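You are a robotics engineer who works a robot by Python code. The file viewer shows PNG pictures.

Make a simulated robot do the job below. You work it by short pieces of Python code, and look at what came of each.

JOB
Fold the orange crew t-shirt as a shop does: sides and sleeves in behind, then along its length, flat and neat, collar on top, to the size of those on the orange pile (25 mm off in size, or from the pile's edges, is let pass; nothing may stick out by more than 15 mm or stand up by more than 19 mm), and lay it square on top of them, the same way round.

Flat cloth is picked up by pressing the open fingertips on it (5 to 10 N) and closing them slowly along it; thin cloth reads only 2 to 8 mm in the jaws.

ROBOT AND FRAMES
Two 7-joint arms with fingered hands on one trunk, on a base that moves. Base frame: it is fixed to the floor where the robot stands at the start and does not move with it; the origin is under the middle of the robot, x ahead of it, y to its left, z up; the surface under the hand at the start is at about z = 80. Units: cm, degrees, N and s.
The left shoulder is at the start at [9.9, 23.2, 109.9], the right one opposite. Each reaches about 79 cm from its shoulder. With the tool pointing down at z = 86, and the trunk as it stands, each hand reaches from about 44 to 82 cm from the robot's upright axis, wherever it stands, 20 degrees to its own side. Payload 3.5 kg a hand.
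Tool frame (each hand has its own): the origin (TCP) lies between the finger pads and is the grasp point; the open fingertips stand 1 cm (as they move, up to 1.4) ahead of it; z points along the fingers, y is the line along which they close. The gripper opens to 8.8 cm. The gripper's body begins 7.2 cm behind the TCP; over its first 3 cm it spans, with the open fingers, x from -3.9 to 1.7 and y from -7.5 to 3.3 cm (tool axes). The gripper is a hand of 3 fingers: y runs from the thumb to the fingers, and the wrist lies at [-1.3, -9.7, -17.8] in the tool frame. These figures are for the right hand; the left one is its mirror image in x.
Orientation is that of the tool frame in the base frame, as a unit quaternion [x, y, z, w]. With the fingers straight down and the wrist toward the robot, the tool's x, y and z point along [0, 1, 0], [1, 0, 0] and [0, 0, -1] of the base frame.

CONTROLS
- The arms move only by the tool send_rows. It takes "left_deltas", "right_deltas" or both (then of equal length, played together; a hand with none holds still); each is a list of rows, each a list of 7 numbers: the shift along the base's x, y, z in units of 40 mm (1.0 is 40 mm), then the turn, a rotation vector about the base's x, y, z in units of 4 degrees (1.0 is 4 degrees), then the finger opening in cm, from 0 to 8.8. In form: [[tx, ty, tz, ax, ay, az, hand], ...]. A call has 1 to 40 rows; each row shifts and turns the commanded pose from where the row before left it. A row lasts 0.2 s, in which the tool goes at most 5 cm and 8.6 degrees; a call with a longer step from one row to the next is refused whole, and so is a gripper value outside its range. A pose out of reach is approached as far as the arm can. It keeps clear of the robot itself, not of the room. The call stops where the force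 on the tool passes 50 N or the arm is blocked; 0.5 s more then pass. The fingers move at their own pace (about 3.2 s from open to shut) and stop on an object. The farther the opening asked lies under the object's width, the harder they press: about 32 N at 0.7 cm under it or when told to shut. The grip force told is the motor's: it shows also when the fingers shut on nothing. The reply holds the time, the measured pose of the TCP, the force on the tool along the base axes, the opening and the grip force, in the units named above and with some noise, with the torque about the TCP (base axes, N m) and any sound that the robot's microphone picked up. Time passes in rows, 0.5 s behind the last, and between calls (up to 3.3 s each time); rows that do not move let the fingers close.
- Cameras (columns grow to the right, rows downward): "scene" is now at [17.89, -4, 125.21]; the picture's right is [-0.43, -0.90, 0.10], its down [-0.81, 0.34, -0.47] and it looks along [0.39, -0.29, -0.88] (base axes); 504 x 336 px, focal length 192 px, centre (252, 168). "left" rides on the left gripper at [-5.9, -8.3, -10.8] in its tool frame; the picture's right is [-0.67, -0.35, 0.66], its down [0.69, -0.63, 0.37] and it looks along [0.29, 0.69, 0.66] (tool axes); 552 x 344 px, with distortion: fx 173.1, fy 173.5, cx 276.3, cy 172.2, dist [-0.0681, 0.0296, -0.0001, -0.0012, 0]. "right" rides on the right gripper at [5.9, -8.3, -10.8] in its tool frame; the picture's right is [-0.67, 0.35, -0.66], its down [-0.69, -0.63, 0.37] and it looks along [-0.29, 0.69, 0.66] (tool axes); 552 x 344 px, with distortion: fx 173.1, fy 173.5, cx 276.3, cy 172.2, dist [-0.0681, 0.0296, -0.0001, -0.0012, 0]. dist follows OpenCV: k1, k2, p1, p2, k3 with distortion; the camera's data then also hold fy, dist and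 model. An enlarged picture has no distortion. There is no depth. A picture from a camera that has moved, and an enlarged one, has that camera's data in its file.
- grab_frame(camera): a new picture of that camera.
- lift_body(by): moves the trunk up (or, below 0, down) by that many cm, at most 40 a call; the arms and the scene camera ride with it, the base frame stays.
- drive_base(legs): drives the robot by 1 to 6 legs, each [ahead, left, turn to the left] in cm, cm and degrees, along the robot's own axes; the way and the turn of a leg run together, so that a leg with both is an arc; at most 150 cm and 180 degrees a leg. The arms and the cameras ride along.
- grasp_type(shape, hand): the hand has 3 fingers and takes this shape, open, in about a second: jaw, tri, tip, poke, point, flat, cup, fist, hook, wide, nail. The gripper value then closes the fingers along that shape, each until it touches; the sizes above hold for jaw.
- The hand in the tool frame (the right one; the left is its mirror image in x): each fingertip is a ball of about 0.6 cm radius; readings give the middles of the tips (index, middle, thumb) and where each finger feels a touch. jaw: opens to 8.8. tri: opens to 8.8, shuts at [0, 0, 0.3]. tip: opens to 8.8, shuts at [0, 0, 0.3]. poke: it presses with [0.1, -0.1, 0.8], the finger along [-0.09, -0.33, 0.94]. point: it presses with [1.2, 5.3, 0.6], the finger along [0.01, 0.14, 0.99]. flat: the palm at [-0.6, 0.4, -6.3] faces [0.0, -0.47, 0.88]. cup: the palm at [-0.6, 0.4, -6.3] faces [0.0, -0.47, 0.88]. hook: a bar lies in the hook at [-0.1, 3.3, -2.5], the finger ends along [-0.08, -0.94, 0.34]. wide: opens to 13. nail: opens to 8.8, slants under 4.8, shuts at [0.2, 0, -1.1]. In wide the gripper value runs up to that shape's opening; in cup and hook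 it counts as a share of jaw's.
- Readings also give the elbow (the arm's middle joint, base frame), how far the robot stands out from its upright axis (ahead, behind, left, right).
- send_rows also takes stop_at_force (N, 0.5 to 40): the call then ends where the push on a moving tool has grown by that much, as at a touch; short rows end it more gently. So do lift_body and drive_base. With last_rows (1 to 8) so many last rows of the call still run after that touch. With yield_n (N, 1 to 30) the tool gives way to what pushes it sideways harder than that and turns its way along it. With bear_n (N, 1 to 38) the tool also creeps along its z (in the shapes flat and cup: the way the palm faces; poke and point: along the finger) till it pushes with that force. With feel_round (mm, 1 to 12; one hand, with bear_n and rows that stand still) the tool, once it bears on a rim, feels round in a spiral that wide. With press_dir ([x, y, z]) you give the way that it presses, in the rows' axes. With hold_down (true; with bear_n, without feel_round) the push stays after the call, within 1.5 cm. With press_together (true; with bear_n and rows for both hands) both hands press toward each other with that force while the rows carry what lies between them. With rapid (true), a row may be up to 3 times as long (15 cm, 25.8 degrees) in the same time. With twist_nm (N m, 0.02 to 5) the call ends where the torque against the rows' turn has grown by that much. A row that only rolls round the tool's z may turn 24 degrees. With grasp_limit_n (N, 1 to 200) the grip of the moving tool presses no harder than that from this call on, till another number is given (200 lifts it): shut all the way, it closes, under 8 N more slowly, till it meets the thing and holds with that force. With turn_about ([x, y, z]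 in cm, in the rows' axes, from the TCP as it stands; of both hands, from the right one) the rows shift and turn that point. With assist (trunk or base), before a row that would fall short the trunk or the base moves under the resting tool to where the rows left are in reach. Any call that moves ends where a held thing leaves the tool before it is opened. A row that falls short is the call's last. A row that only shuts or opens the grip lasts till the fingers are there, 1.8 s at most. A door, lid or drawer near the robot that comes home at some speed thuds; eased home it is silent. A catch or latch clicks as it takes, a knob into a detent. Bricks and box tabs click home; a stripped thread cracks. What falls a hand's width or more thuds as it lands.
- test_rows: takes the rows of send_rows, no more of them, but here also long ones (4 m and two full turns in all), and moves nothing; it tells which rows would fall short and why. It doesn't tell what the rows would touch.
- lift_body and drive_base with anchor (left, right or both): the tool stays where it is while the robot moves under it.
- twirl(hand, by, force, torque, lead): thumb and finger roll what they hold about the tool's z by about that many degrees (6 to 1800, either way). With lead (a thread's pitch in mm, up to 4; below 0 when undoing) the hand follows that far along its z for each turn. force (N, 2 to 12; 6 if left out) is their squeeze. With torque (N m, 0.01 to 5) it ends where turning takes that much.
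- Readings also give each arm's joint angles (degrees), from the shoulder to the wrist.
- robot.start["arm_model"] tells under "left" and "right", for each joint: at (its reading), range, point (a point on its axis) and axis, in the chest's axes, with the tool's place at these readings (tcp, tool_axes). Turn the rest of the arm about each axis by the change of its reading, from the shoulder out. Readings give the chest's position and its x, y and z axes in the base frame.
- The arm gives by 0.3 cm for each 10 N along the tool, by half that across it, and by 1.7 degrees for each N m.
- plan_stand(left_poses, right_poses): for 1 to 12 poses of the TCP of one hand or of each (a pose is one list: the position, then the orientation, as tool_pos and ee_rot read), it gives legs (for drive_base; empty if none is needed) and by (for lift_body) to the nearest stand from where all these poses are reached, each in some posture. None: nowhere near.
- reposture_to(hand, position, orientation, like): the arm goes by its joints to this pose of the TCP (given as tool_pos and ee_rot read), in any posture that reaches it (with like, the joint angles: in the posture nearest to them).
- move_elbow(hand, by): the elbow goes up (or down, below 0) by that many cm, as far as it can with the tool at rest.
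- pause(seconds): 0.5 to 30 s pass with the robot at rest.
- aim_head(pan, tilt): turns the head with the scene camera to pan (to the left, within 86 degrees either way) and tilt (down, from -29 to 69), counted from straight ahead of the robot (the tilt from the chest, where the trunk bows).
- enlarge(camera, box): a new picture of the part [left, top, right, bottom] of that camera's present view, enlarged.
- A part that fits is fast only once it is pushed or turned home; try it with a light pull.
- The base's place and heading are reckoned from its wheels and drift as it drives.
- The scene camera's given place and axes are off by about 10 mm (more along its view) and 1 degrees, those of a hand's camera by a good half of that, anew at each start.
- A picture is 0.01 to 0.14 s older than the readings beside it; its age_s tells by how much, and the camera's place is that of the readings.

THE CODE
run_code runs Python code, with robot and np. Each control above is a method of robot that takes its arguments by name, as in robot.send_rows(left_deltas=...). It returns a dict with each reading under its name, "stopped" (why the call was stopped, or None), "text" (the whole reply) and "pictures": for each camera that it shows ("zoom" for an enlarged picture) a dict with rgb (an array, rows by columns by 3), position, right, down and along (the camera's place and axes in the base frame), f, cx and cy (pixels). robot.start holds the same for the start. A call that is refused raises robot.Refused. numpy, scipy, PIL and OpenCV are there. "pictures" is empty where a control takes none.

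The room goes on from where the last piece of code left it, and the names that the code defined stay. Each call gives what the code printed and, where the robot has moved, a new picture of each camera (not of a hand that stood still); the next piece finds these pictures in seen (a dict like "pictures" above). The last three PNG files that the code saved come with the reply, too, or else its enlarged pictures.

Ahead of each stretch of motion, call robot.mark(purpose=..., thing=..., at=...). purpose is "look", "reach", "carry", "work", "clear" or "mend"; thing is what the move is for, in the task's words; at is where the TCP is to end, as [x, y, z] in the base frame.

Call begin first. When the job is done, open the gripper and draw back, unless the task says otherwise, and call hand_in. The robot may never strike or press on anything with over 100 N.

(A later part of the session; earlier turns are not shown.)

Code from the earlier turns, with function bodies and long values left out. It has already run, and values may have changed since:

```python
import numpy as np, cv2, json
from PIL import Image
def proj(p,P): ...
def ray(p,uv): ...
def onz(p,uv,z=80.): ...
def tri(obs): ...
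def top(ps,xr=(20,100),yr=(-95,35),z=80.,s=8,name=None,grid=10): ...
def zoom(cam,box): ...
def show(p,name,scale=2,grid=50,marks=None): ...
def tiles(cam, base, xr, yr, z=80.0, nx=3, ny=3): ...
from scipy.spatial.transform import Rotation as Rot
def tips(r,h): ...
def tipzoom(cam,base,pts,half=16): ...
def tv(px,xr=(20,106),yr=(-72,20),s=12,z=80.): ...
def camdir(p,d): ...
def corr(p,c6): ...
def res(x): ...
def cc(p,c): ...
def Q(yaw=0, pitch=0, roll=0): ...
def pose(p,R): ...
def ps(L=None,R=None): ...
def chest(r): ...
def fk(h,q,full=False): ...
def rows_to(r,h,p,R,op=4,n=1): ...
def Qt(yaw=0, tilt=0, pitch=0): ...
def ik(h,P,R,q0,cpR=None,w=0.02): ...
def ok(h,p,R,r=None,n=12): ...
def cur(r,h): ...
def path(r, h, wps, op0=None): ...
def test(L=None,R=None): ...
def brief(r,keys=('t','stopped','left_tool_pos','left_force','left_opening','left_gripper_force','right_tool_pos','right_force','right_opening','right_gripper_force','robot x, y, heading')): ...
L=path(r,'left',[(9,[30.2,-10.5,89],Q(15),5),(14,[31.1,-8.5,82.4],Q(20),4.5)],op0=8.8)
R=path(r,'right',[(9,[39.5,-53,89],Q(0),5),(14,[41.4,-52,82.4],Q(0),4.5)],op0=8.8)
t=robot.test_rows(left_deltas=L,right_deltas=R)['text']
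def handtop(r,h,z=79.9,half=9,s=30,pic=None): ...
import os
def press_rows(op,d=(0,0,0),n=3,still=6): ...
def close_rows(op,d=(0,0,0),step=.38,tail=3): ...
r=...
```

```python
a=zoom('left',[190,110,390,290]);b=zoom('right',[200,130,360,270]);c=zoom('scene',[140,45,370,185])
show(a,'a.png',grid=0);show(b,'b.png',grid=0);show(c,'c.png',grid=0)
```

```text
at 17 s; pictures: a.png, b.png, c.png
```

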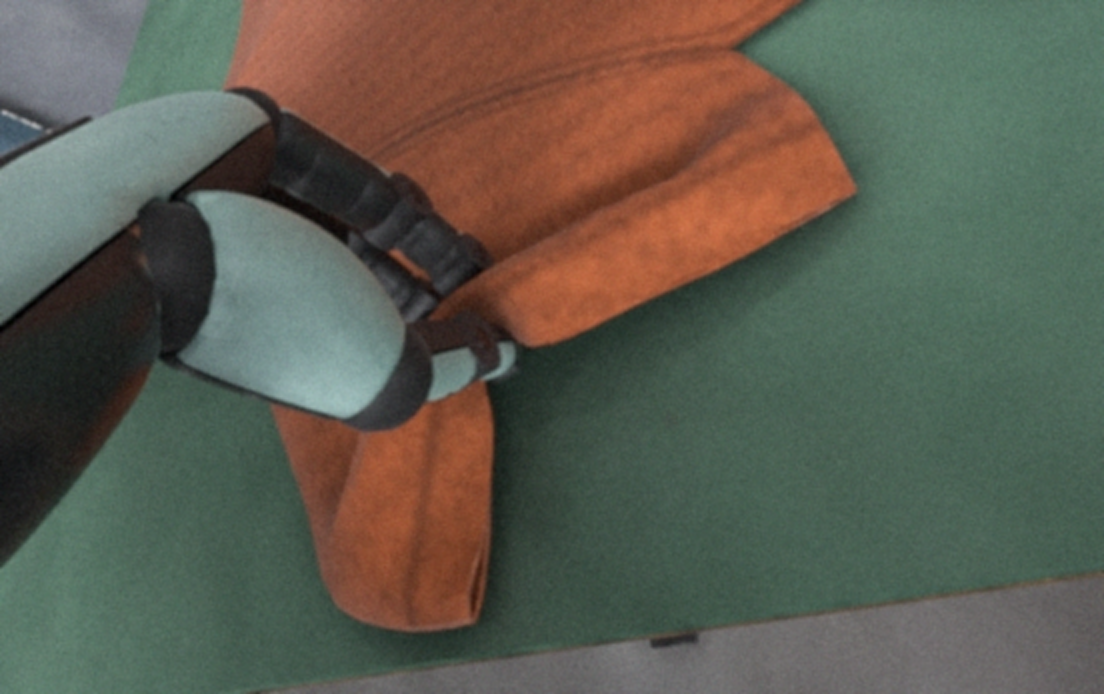

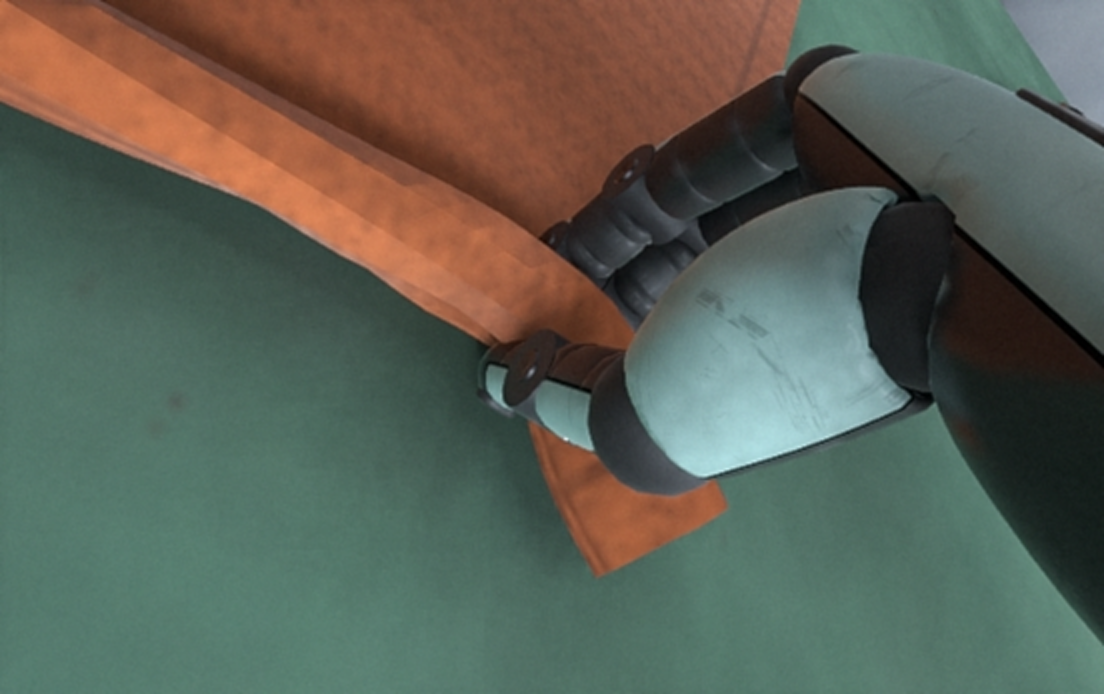

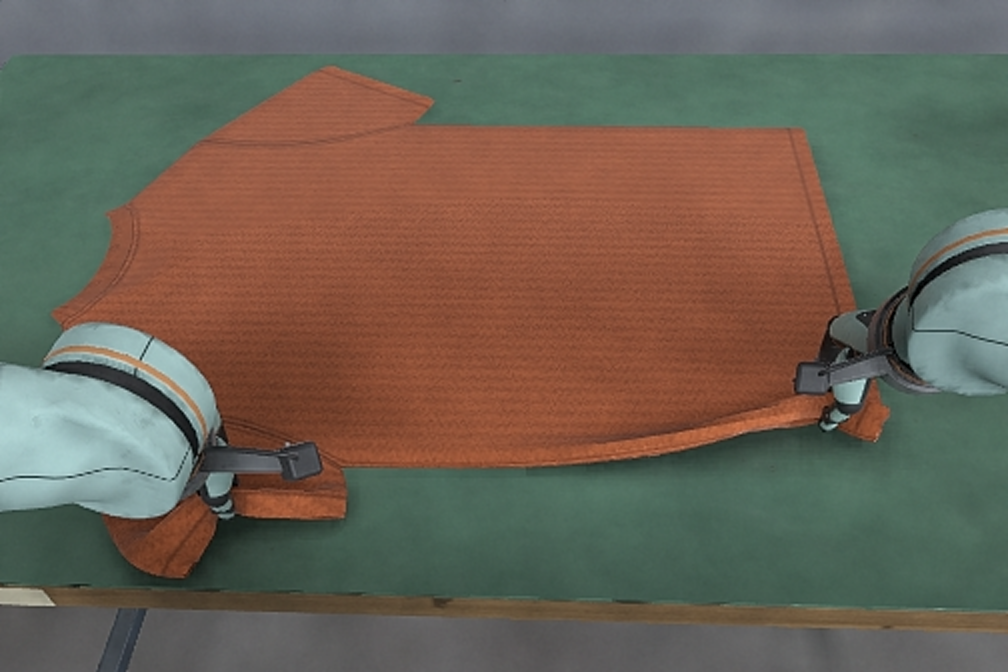

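```python
robot.mark(purpose='work',thing='near side and sleeve of the orange t-shirt: draw nearer and fold in',at=[37.5,-8.4,97.5])
L=path(r,'left',[(3,[30.3,-8.4,83.5],Q(20),0),(12,[20.3,-8.4,85.5],Q(15),0),(18,[28,-8.4,93],Q(8),0),(24,[37.5,-8.4,97.5],Q(0),0)])
R=path(r,'right',[(3,[40.5,-51.9,83],Q(0),0),(12,[30.3,-51.9,84.3],Q(0),0),(18,[33.5,-51.9,86.5],Q(0,-3),0),(24,[37.5,-51.9,88],Q(0,-8),0)])
t=robot.test_rows(left_deltas=L,right_deltas=R)['text'];print(t)
if 'fall short' not in t:
    r=robot.send_rows(left_deltas=L,right_deltas=R);brief(r)
```

```text
every row is in reach
left fingertips at the last pose, as now bent (base frame): [[38.1, -8.9, 96.8], [38.1, -7.3, 96.9], [37.1, -8.3, 97.0]]
right fingertips at the last pose, as now bent (base frame): [[38.4, -51.4, 87.3], [38.3, -52.8, 87.3], [37.1, -51.8, 87.7]]
t: 22.4 | stopped: None | left_tool_pos: [37.54, -8.35, 97.07] | left_force: [-0.2, -0.3, -1.6] | left_opening: 0.05 | left_gripper_force: 31.8 | right_tool_pos: [37.52, -51.85, 87.66] | right_force: [-1.6, -0.6, -1.2] | right_opening: 0.18 | right_gripper_force: 32.3 | robot x, y, heading: [-24.74, -31.21, -0.1]
at 22 s; pictures: scene, right, left
```

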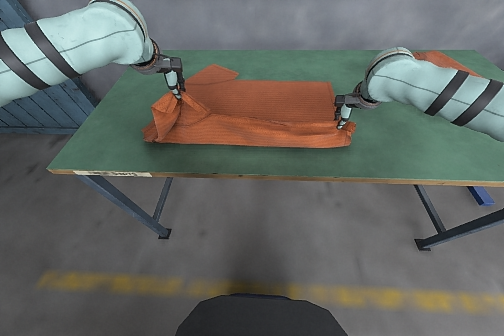

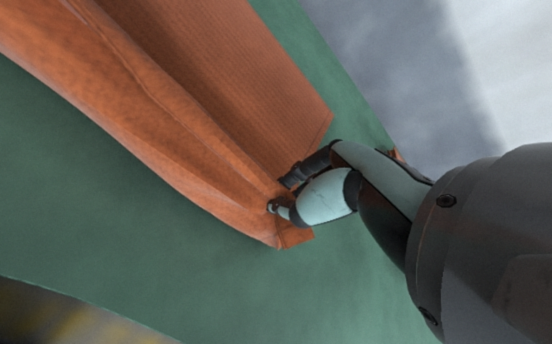

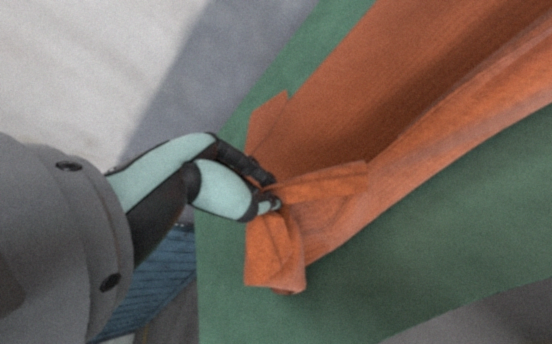

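```python
def look(xr=(20,92),yr=(-68,24),z=79.9,s=12,name='a.png',cam='scene',nx=3,ny=2,grid=5):
    p=robot.grab_frame(camera=cam)['pictures'][cam]
    T=[cc(q,cam) for q in tiles(cam,p,xr,yr,z=z,nx=nx,ny=ny)]
    top(T,xr=xr,yr=yr,z=z,s=s,name=name,grid=grid);return T
T=look()
show(zoom('scene',[130,40,370,170]),'b.png',grid=0)
show(zoom('left',[200,70,440,310]),'c.png',grid=0)
```

```text
at 23 s; pictures: a.png, b.png, c.png
```

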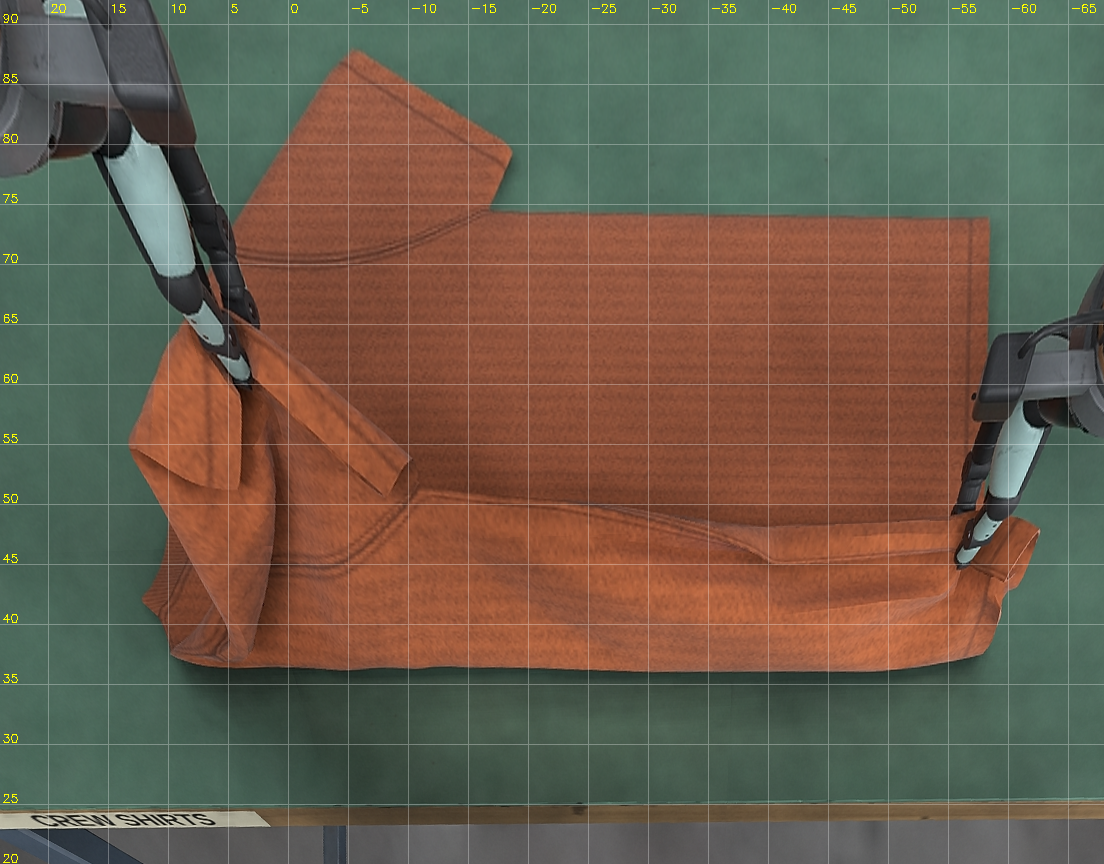

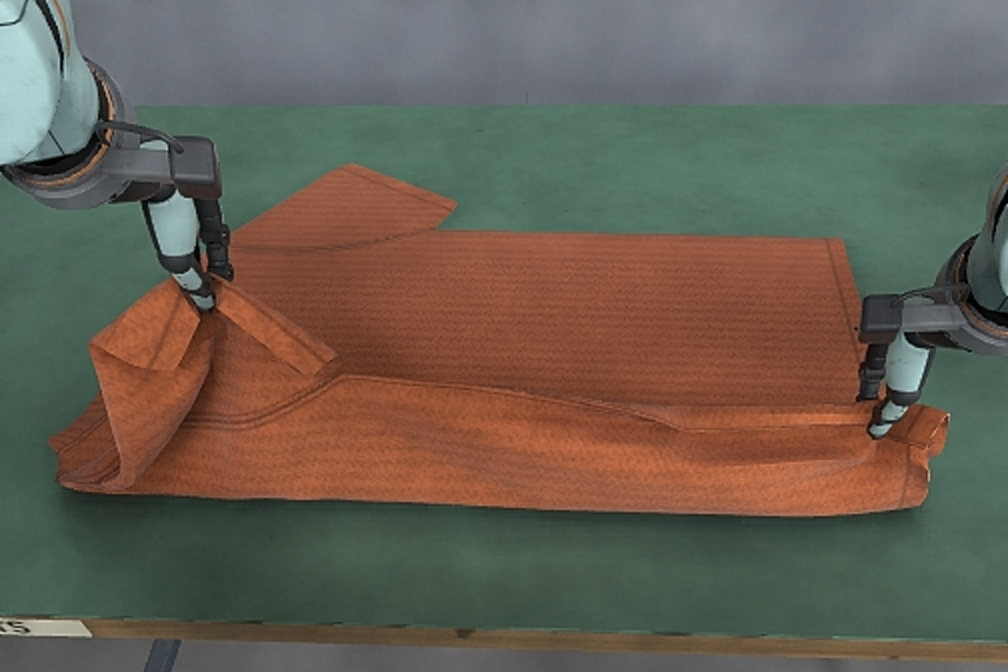

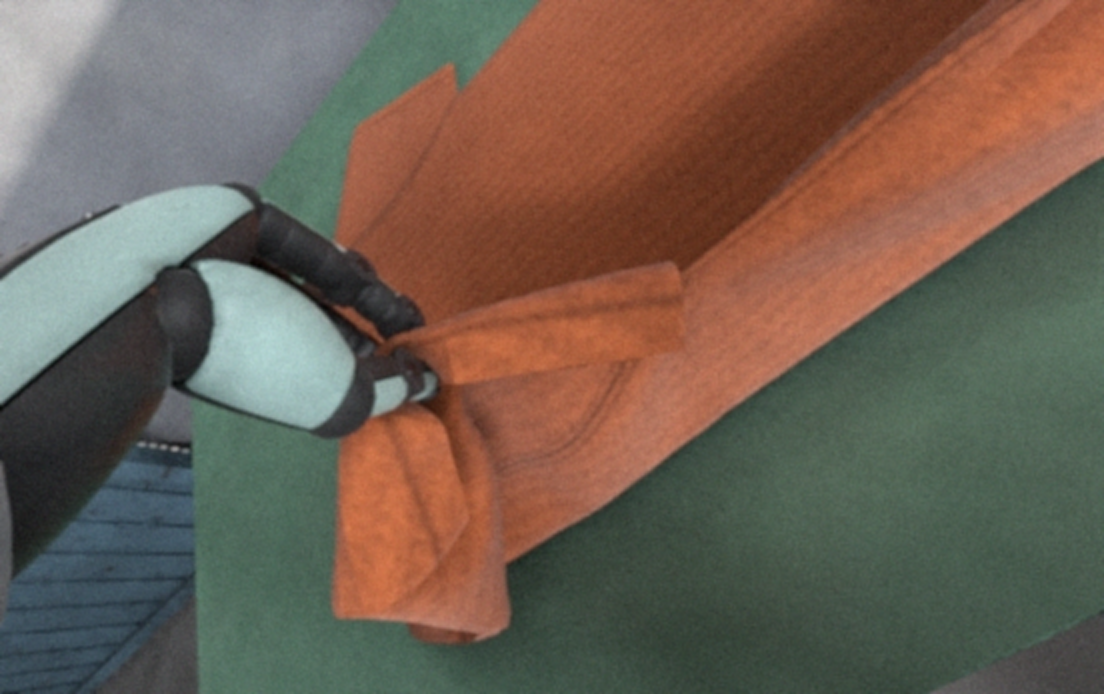

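```python
robot.mark(purpose='work',thing='near side and sleeve of the orange t-shirt: fold in',at=[49.2,-8.6,83])
L=path(r,'left',[(7,[45.5,-8.5,91.5],Q(-10),0),(15,[49.2,-8.6,83],Q(-18),0)])
R=path(r,'right',[(7,[39.3,-52.3,86],Q(0,-14),0),(15,[39.3,-52.6,83],Q(0,-20),0)])
t=robot.test_rows(left_deltas=L,right_deltas=R)['text'];print(t)
if 'fall short' not in t:
    r=robot.send_rows(left_deltas=L,right_deltas=R);brief(r)
    T=look()
    show(zoom('scene',[130,40,370,170]),'b.png',grid=0)
```

```text
every row is in reach
left fingertips at the last pose, as now bent (base frame): [[49.5, -9.3, 82.7], [50.0, -7.6, 82.8], [48.9, -8.4, 82.9]]
right fingertips at the last pose, as now bent (base frame): [[40.0, -52.1, 82.4], [39.8, -53.8, 82.6], [39.1, -52.5, 83.1]]
t: 26.7 | stopped: None | left_tool_pos: [49.15, -8.66, 83.02] | left_force: [0.1, -0.5, -0.1] | left_opening: 0.03 | left_gripper_force: 31.5 | right_tool_pos: [39.28, -52.57, 83.03] | right_force: [-0.3, 0.2, 0.8] | right_opening: 0.18 | right_gripper_force: 32.2 | robot x, y, heading: [-24.74, -31.21, -0.1]
at 28 s; pictures: scene, right, left, a.png, b.png
```

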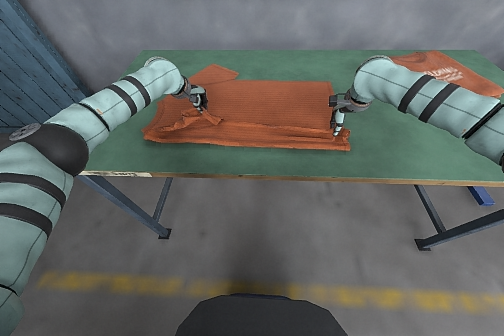

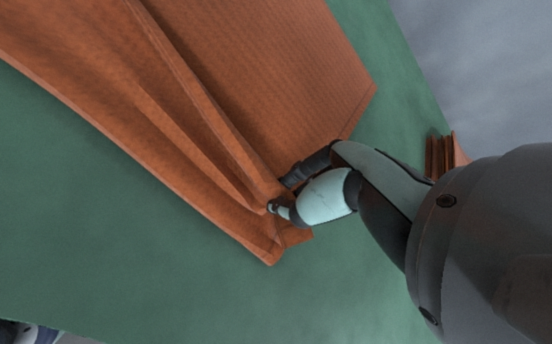

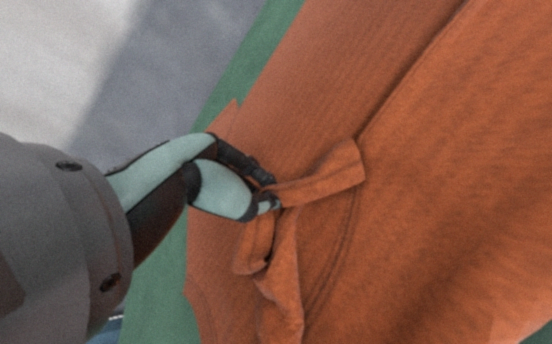

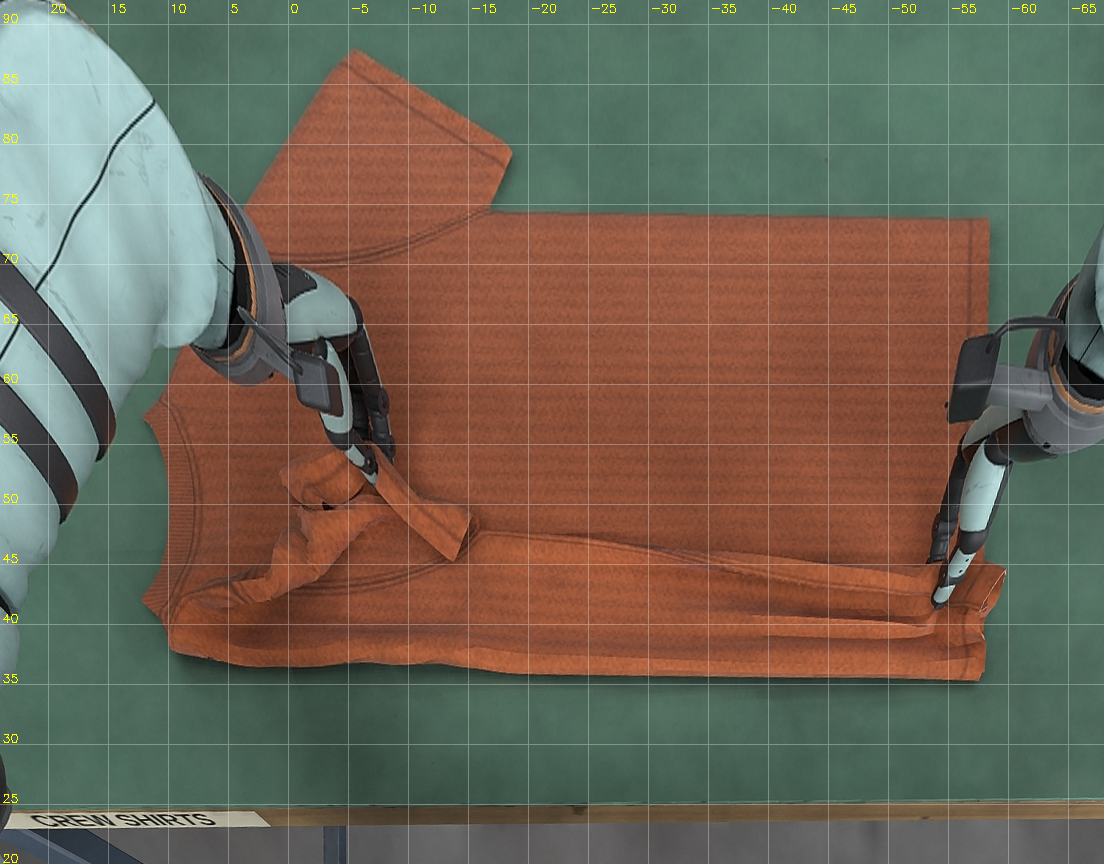

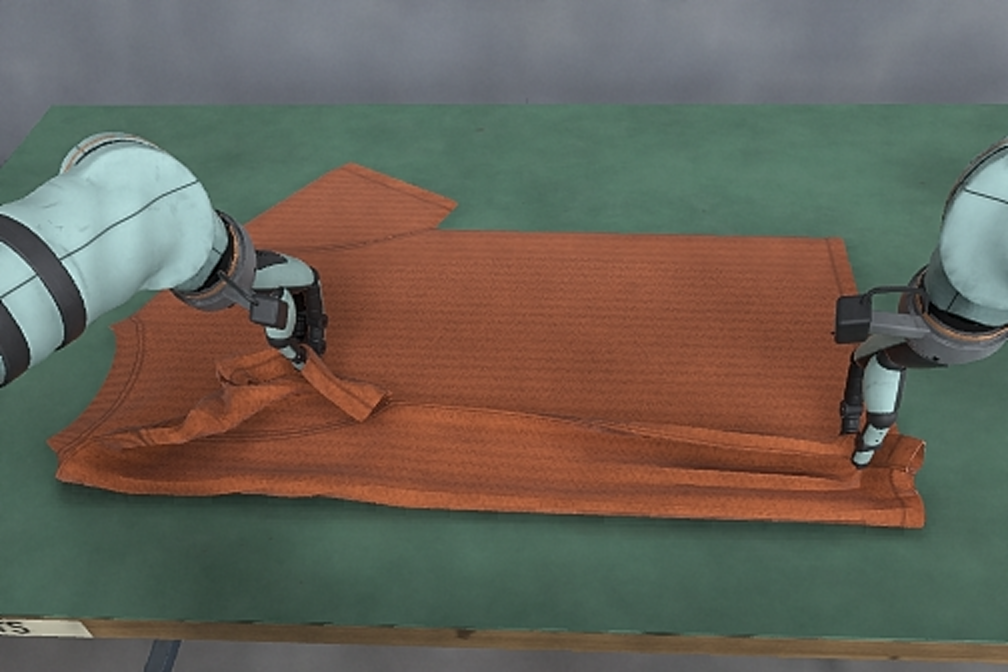

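```python
robot.mark(purpose='clear',thing='near flap of the orange t-shirt',at=[51,-8.6,92])
L=path(r,'left',[(8,[49.8,-8.6,83.2],Q(-18),4.5),(12,[51,-8.6,87],Q(-18),4.5),(16,[51,-8.6,92],Q(-18),4.5)],op0=0.3)
R=path(r,'right',[(8,[40.3,-52.6,83.5],Q(0,-15),4.5),(12,[44,-52.6,87],Q(0,-8),4.5),(16,[48,-52.6,92],Q(0,0),4.5)],op0=0.3)
t=robot.test_rows(left_deltas=L,right_deltas=R)['text'];print(t)
if 'fall short' not in t:
    r=robot.send_rows(left_deltas=L,right_deltas=R);brief(r)
    T=look()
    show(zoom('scene',[130,40,370,170]),'b.png',grid=0)
```

```text
every row is in reach
left fingertips at the last pose, as now bent (base frame): [[51.3, -9.2, 91.7], [51.8, -7.6, 91.8], [50.7, -8.4, 91.9]]
right fingertips at the last pose, as now bent (base frame): [[48.9, -52.2, 91.7], [48.6, -53.9, 91.8], [47.8, -52.6, 92.0]]
t: 31.4 | stopped: None | left_tool_pos: [51.03, -8.61, 92.01] | left_force: [0.1, 0.5, -2.7] | left_opening: 4.37 | left_gripper_force: 0.1 | right_tool_pos: [48.01, -52.64, 92.05] | right_force: [-2.1, -0.6, -0.6] | right_opening: 4.26 | right_gripper_force: 0.1 | robot x, y, heading: [-24.74, -31.21, -0.1]
at 31 s; pictures: scene, right, left, a.png, b.png
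```

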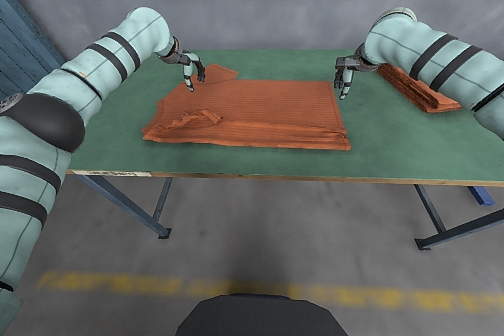

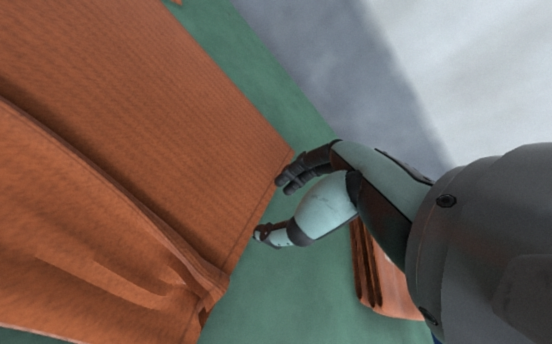

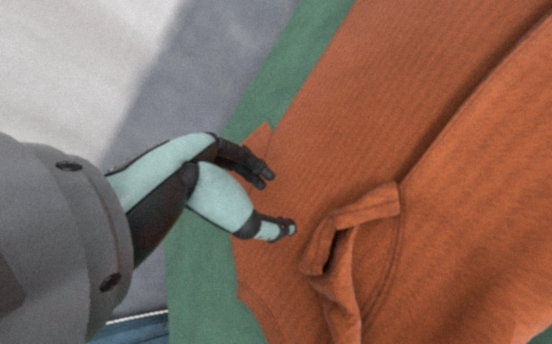

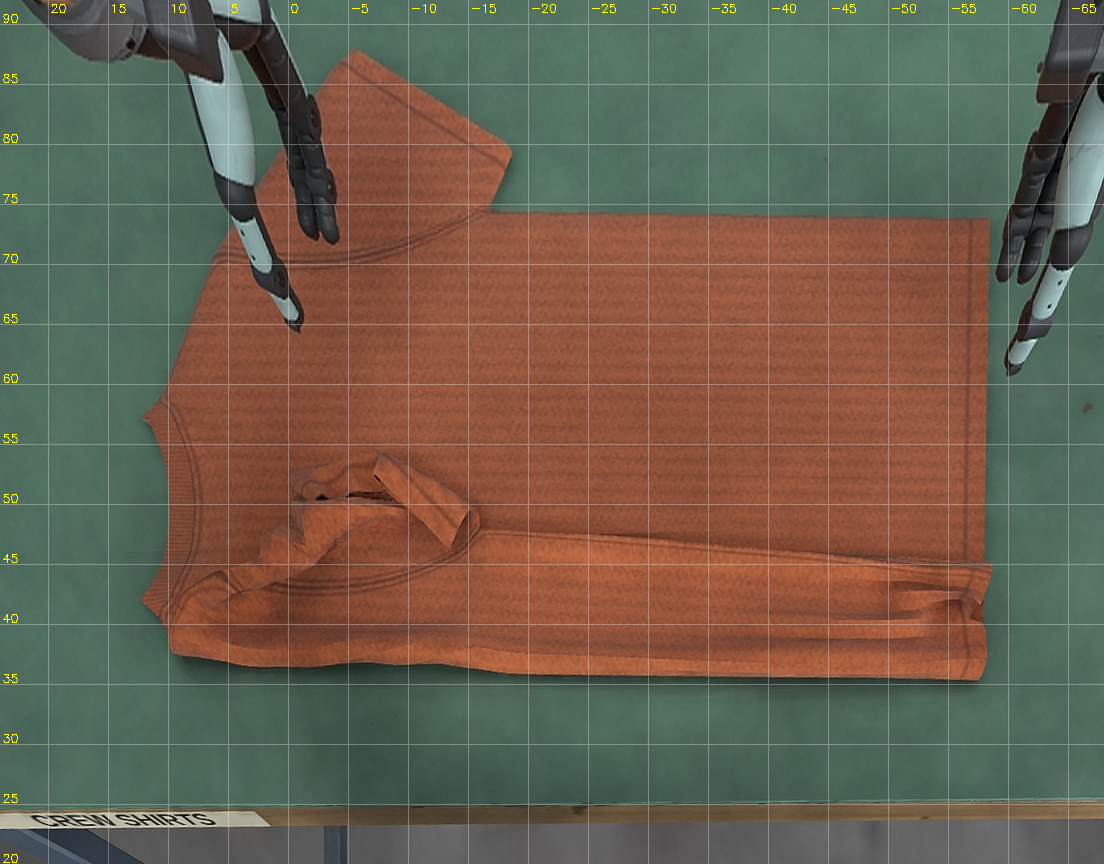

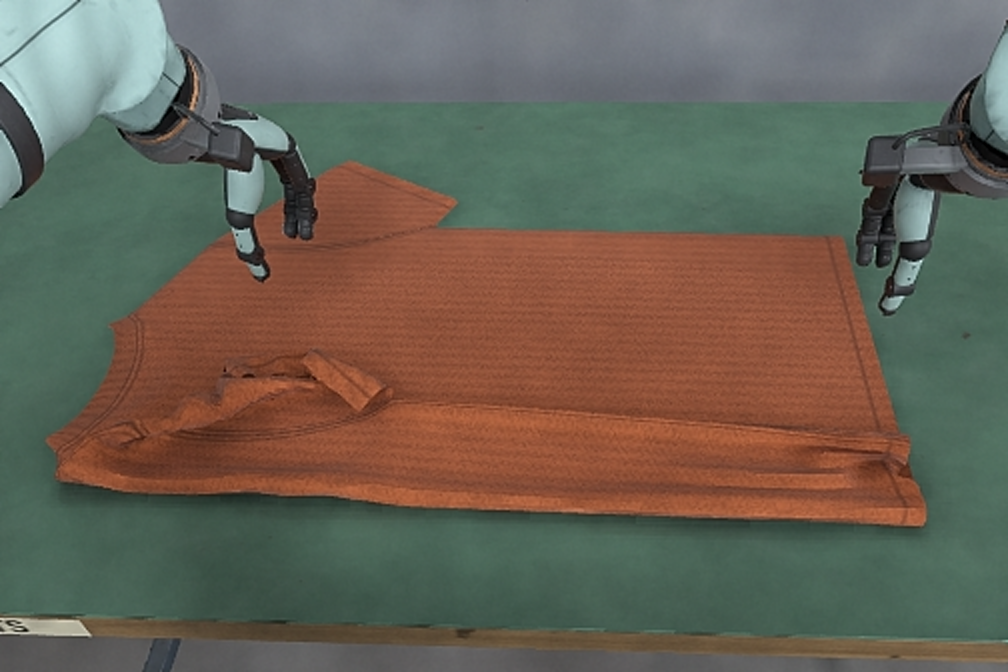

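```python
za=zoom('scene',[158,95,238,143]);zb=zoom('left',[270,165,450,344]);zc=zoom('right',[90,220,270,344])
show(za,'a.png');show(zb,'b.png');show(zc,'c.png')
print(r['text'])
```

```text
t: 31.4
left_tool_pos: [51.03, -8.61, 92.01]
left_ee_rot: [0.809, 0.588, -0.001, -0.001]
left_force: [0.1, 0.5, -2.7]
left_moment: [0.11, -0.42, -0.12]
left_opening: 4.37
left_gripper_force: 0.1
left_shape: jaw
left_fingertips: [[-0.49, 2.75, 0.38], [0.91, 2.84, 0.34], [0.02, -2.89, 0.19]]
left_joint angles: [90.5, 42.9, -55.8, 44.5, 96.3, -69.8, 20.1]
left_elbow: [13.8, 2.1, 107.6]
right_tool_pos: [48.01, -52.64, 92.05]
right_ee_rot: [0.706, 0.708, -0.002, -0.004]
right_force: [-2.1, -0.6, -0.6]
right_moment: [0.1, -0.32, 0.11]
right_opening: 4.26
right_gripper_force: 0.1
right_shape: jaw
right_fingertips: [[0.45, 2.8, 0.3], [-0.93, 2.81, 0.3], [-0.04, -2.83, 0.28]]
right_joint angles: [90.3, 49.7, -63.3, 65.1, 85.7, -75.8, 59.6]
right_elbow: [12.69, -67.6, 108.3]
left joints allow a turn about the tool's z of: [10.0, -60.0]
right joints allow a turn about the tool's z of: [60.0, -50.0]
trunk travel left (down, up): [-16.4, 29.0]
robot x, y, heading: [-24.74, -31.21, -0.1]
stands out: [82.0, 23.0, 40.0, 43.0]
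chest position: [-20.4, -31.28, 108.23]
chest axes: [[0.9741, 0.0016, -0.2262], [-0.0016, 1.0, 0.0001], [0.2262, 0.0002, 0.9741]]
head pan, tilt: [2.9, 42.0]
at 31 s; pictures: a.png, b.png, c.png
```

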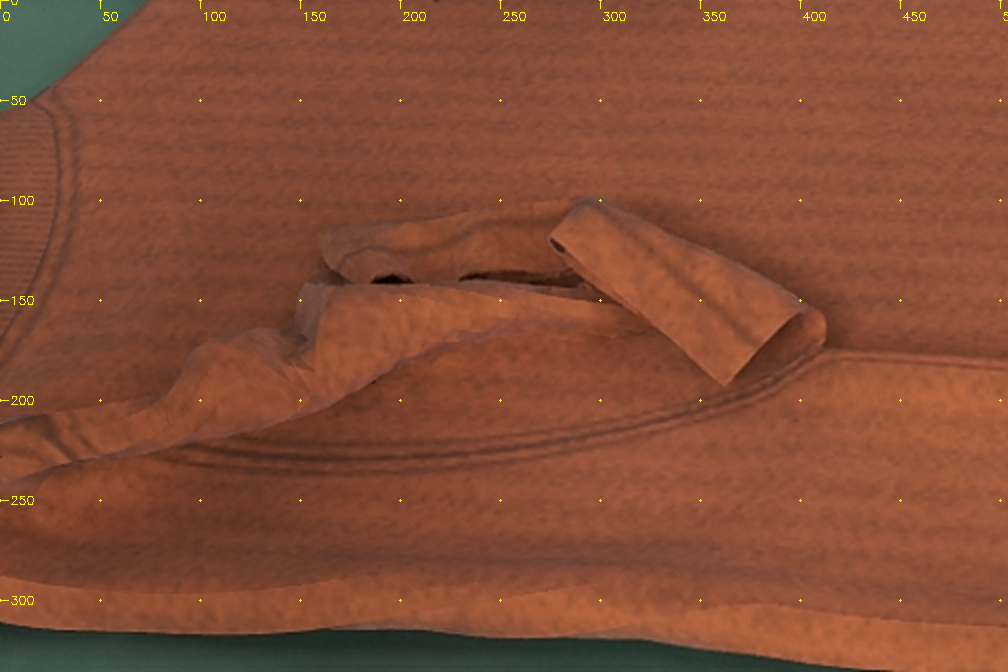

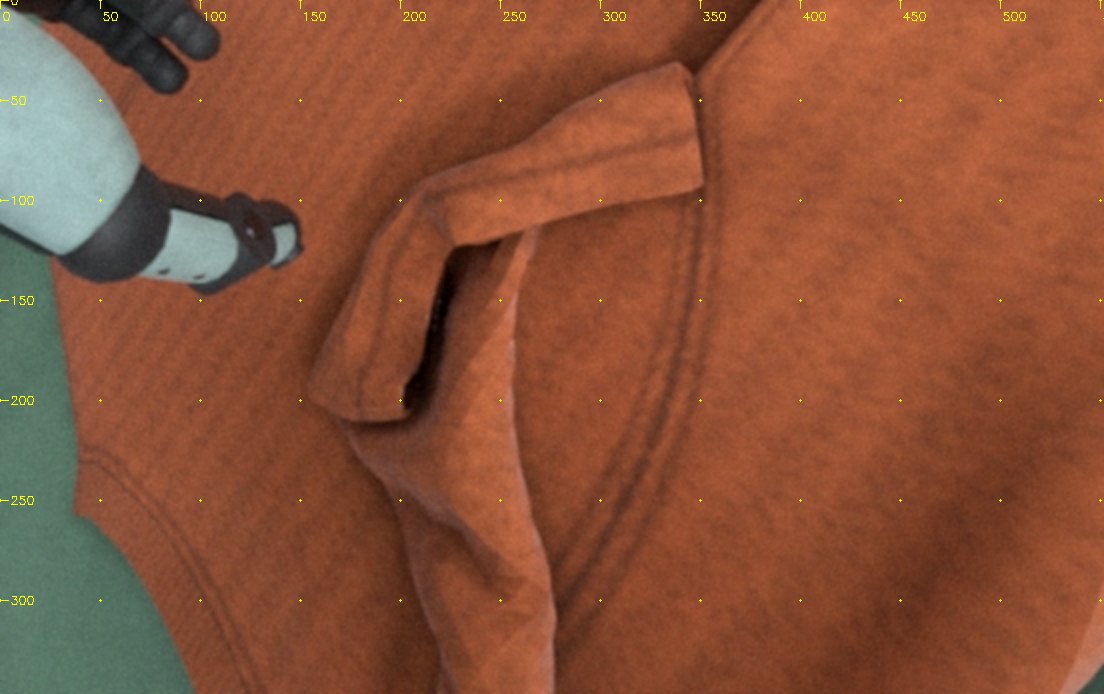

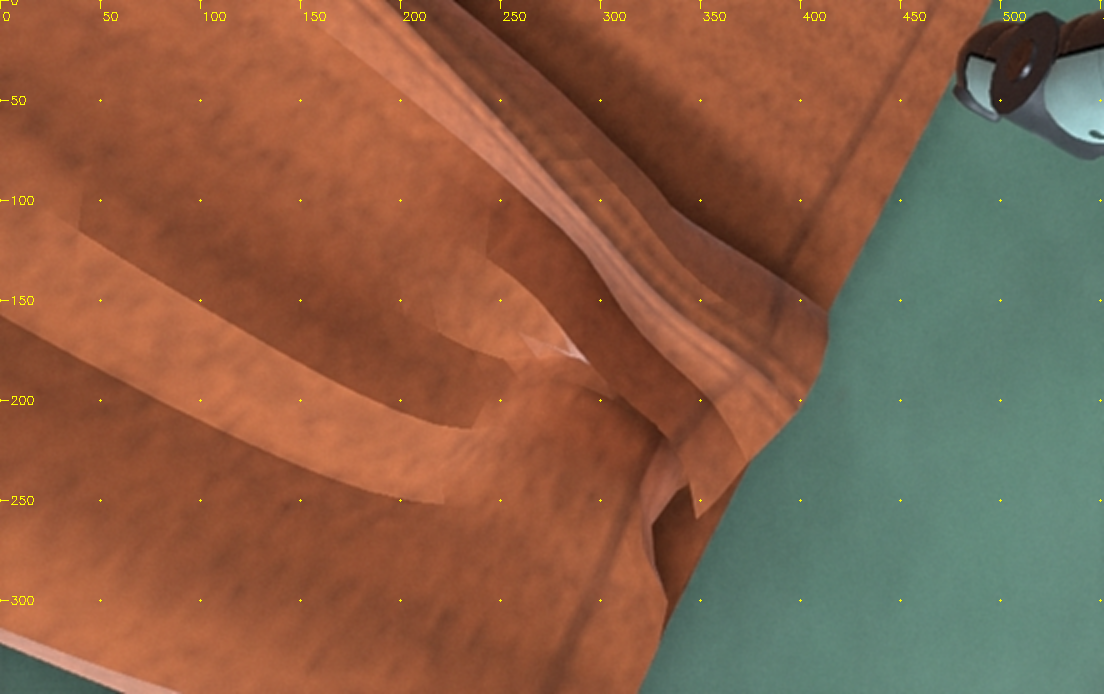

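```python
zac=cc(za,'scene');zbc=cc(zb,'left')
for n,a,b in [('G corner',(362,192),(351,94)),('G fold',(400,156),(345,35)),('kink',(278,123),(226,123)),('kink top',(292,101),(212,92)),('L corner',(186,139),(203,209)),('L fold',(162,118),(156,193)),('armpit',(412,174),(349,38)),('pleat end',(315,163),(265,117)),('seam/pleat',(90,226),(277,295))]:
    X,e=tri([(zac,a),(zbc,b)]);print(n,X.round(1),e)
pl=robot.grab_frame(camera='left')['pictures']['left'];pr=robot.grab_frame(camera='right')['pictures']['right']
top([cc(pl,'left'),zbc],xr=(32,62),yr=(-22,12),z=81.3,s=28,name='a.png',grid=2)
top([zac],xr=(32,62),yr=(-22,12),z=81.3,s=28,name='b.png',grid=2)
top([cc(pr,'right'),cc(zc,'right')],xr=(30,54),yr=(-62,-32),z=81,s=28,name='c.png',grid=2)
```

```text
G corner [ 45.2 -13.7  81. ] [0.07, 0.07]
G fold [ 46.4 -16.   82.6] [0.11, 0.11]
kink [49.4 -8.4 82.1] [0.11, 0.11]
kink top [50.9 -9.2 82.5] [0.16, 0.16]
L corner [47.6 -3.6 82.4] [0.13, 0.13]
L fold [51.2 -1.  80.8] [0.04, 0.04]
armpit [ 46.6 -16.4  81.1] [0.03, 0.03]
pleat end [ 48.5 -10.1  80. ] [0.26, 0.26]
seam/pleat [42.6 -0.8 80.3] [1.63, 1.63]
at 31 s; pictures: a.png, b.png, c.png
```

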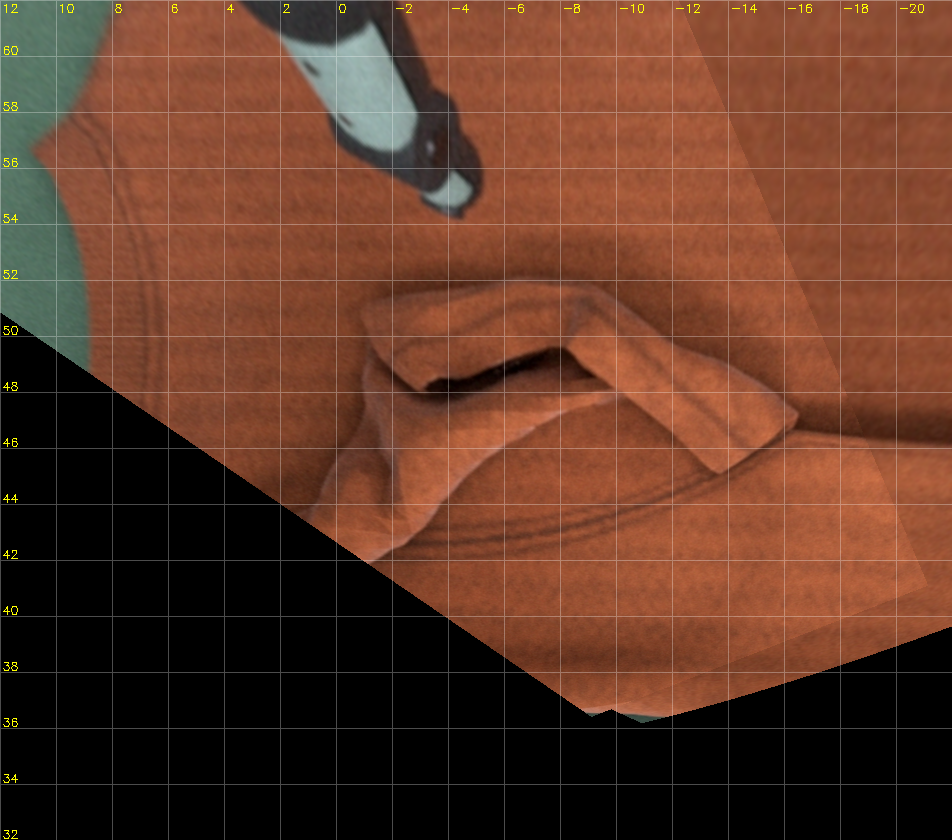

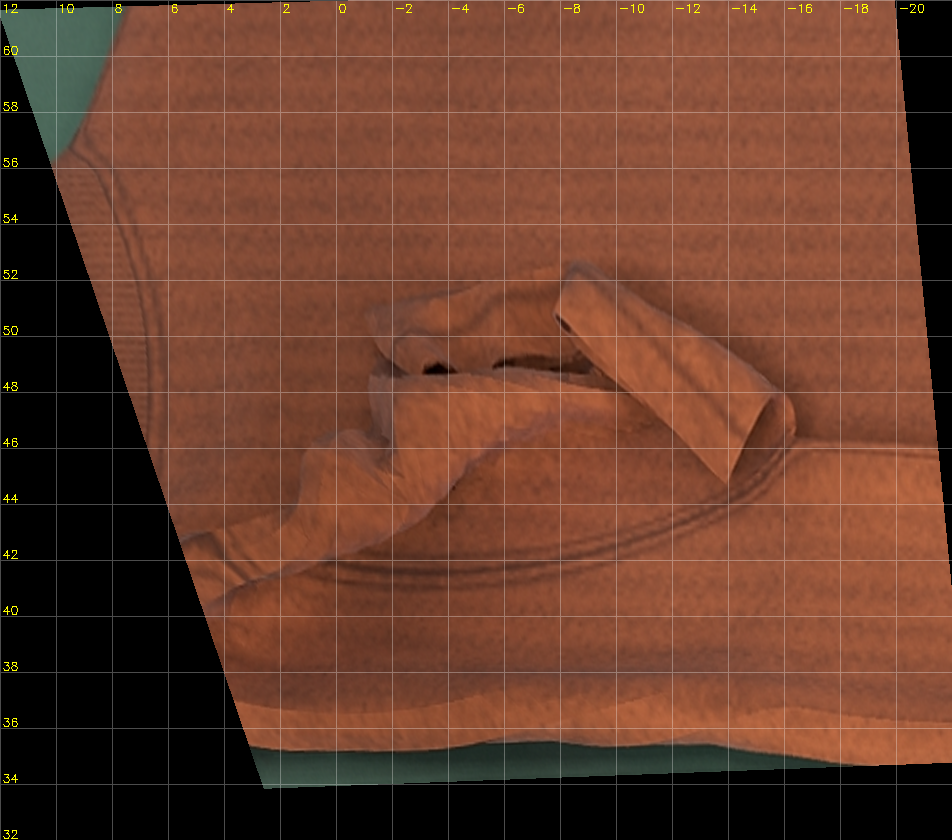

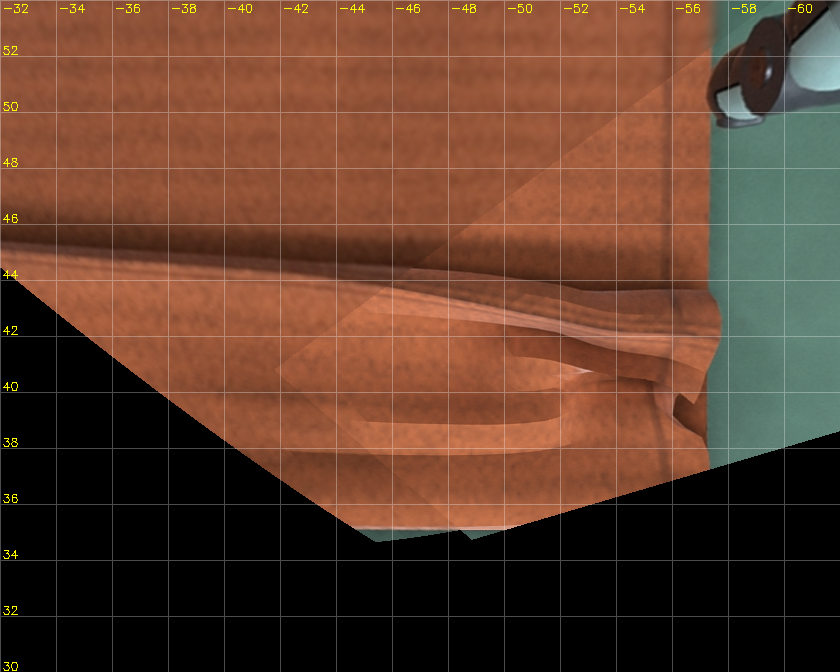

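```python
def emu(r,stand,p,R):
    # pose as it would be seen from the present stand if the robot stood at 'stand'
    bx,by,bh=r['robot x, y, heading'];Z=Rot.from_euler('z',bh-stand[2],degrees=True)
    return Z.apply(np.array(p,float)-[stand[0],stand[1],0])+[bx,by,0],Z*R
def seq_rows(r,h,poses,n=None):
    p0,R0=cur(r,h);rows=[]
    n=n or max(1,40//len(poses))
    for p,R in poses:
        d=(np.array(p)-p0)/4/n;rv=np.degrees((R*R0.inv()).as_rotvec())/4/n
        rows+=[[*map(float,d),*map(float,rv),3]]*n;p0,R0=np.array(p),R
    return rows
def etest(r,stand,L=None,R=None,k=230):
    a={}
    if L: a['left_deltas']=seq_rows(r,'left',[emu(r,stand,*q) for q in L])
    if R: a['right_deltas']=seq_rows(r,'right',[emu(r,stand,*q) for q in R])
    t=robot.test_rows(**a)['text'];print(stand,[l[:k] for l in t.split('\n') if 'fingertips' not in l])
LL=[([51,-8.6,92],Q(-18)),([50,-3.5,81.7],Q(-20,-12)),([51,-3.5,92],Q(-15)),([56,-4.5,82],Q(-15)),([85.5,-6,81],Q(12)),([64,-6,101],Q(0)),([52,-6,97],Q(-10)),([42.5,-5,82.5],Q(-20))]
RR=[([48,-52.6,92],Q()),([38,-54,82],Q()),([47,-54,82],Q()),([60,-54,88],Q()),([72,-55,81],Q(-20)),([64,-55,89],Q(0)),([58,-55,87],Q(10)),([55.5,-55,82],Q(20))]
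for s in [(8,-42,-12),(8,-31,-12),(8,-20,-12),(6,-42,-20),(6,-15,-20),(11,-38,0)]: etest(r,s,LL,RR)
```

```text
(8, -42, -12) ['right hand would fall short: row 8, 9, 10, 11 (row 8: joint 4 at its end (1 is at the shoulder); short by 0.7 cm and 0.0 degrees; another posture of the arm reaches the last pose; with assist the robot looks for a place from which']
(8, -31, -12) ['left hand would fall short: row 5, 24, 25, 26, 27, 36, 37, 38, 39, 40 (row 5: joint 4 at its end (1 is at the shoulder); short by 0.6 cm and 0.0 degrees; the last pose is in reach with the trunk moved by 5.0 cm; with assist the ro', 'right hand would fall short: row 7, 8, 9, 10, 11, 12, 13 (row 7: joint 4 at its end (1 is at the shoulder); short by 2.6 cm and 0.0 degrees; another posture of the arm reaches the last pose; with assist the robot looks for a place']
(8, -20, -12) ['left hand would fall short: row 5, 6, 7, 8, 12, 13, 14, 15, 16, 17, 30, 31, 32, 33, 34, 35, 36, 37, 38, 39, 40 (row 5: joint 4 at its end (1 is at the shoulder); short by 3.5 cm and 1.0 degrees; the last pose is in reach with the ', 'right hand would fall short: row 8, 9, 10, 11 (row 8: joint 4 at its end (1 is at the shoulder); short by 1.0 cm and 0.0 degrees; another posture of the arm reaches the last pose; with assist the robot looks for a place from which']
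(6, -42, -20) ['every row is in reach']
(6, -15, -20) ['left hand would fall short: row 5, 6, 7, 8, 9, 11, 12, 13, 14, 15, 16, 17, 31, 32, 33, 34, 35, 36, 37, 38, 39, 40 (row 5: joint 4 at its end (1 is at the shoulder); short by 3.3 cm and 2.0 degrees; the last pose is in reach with t']
(11, -38, 0) ['left hand would fall short: row 39, 40 (row 39: joint 1, 4 at its end (1 is at the shoulder); short by 1.3 cm and 1.0 degrees; the last pose is in reach with the trunk moved by 5.0 cm; with assist the robot looks for a place from ', 'right hand would fall short: row 5, 6, 7, 8, 9, 10, 11, 12, 13, 14, 15, 16 (row 5: joint 4 at its end (1 is at the shoulder); short by 5.8 cm and 0.0 degrees; another posture of the arm reaches the last pose; with assist the robot']
at 31 s; pictures: scene
```

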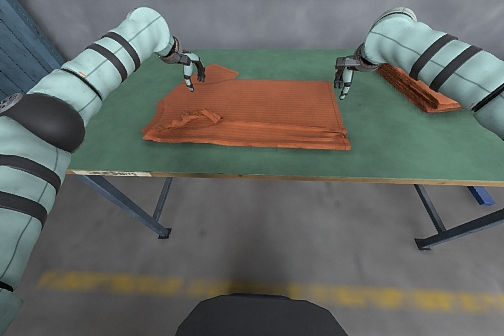

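```python
def leg_to(r,stand):
    bx,by,bh=r['robot x, y, heading'];d=Rot.from_euler('z',-bh,degrees=True).apply([stand[0]-bx,stand[1]-by,0])[:2]
    th=np.radians(stand[2]-bh)
    if abs(th)>1e-3:
        V=np.array([[np.sin(th),-(1-np.cos(th))],[1-np.cos(th),np.sin(th)]])/th;d=np.linalg.solve(V,d)
    return [float(d[0]),float(d[1]),float(stand[2]-bh)]
robot.mark(purpose='mend',thing='bunched near sleeve of the orange t-shirt',at=[50,-3.5,82])
lg=leg_to(r,(6,-42,-20));print(lg)
r=robot.drive_base(legs=[lg],anchor='both');print(r['text'])
r=robot.aim_head(pan=38,tilt=50);brief(r)
```

```text
[32.313429409453626, -5.2866075276205375, -19.9]
t: 37.6
left_tool_pos: [51.19, -8.72, 92.06]
left_ee_rot: [0.811, 0.585, 0.0, -0.001]
left_force: [1.1, 0.2, -0.7]
left_moment: [-0.13, -0.04, -0.22]
left_opening: 4.37
left_gripper_force: 0.1
left_shape: jaw
left_fingertips: [[-0.49, 2.75, 0.38], [0.91, 2.84, 0.34], [0.02, -2.89, 0.19]]
left_joint angles: [58.8, 138.0, -72.3, 134.6, 97.6, -23.6, 31.1]
left_elbow: [19.5, 4.7, 125.3]
right_tool_pos: [47.86, -52.76, 92.03]
right_ee_rot: [0.711, 0.703, -0.002, 0.001]
right_force: [0.5, -0.9, -0.4]
right_moment: [0.08, 0.03, 0.11]
right_opening: 4.26
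right_gripper_force: 0.0
right_shape: jaw
right_fingertips: [[0.45, 2.8, 0.3], [-0.93, 2.81, 0.3], [-0.04, -2.83, 0.28]]
right_joint angles: [99.5, 41.6, -73.8, 119.0, 86.7, -100.0, 115.0]
right_elbow: [30.3, -81.6, 111.0]
trunk travel left (down, up): [-16.4, 29.1]
robot x, y, heading: [3.29, -39.92, -17.9]
stands out: [53.0, 25.0, 55.0, 36.0]
chest position: [6.45, -40.95, 108.25]
chest axes: [[0.9275, -0.2997, -0.2236], [0.3072, 0.9516, -0.0013], [0.2131, -0.0675, 0.9747]]
head pan, tilt: [2.9, 42.0]
cut short: leg 1
t: 39.1 | stopped: None | left_tool_pos: [51.23, -8.72, 92.04] | left_force: [0.9, 0.2, -0.6] | left_opening: 4.37 | left_gripper_force: 0.0 | right_tool_pos: [47.9, -52.78, 92.01] | right_force: [0.2, -0.9, 0.0] | right_opening: 4.26 | right_gripper_force: 0.1 | robot x, y, heading: [3.28, -39.91, -17.9]
at 39 s; pictures: scene
```

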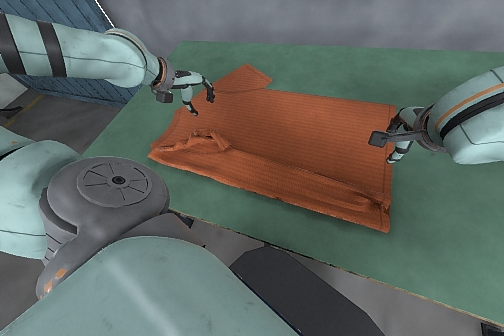

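```python
T=look(xr=(24,98),yr=(-70,22))
za2=zoom('scene',[145,105,250,175]);show(za2,'b.png')
zc2=zoom('scene',[320,175,410,240]);show(zc2,'c.png')
```

```text
at 39 s; pictures: a.png, b.png, c.png
```

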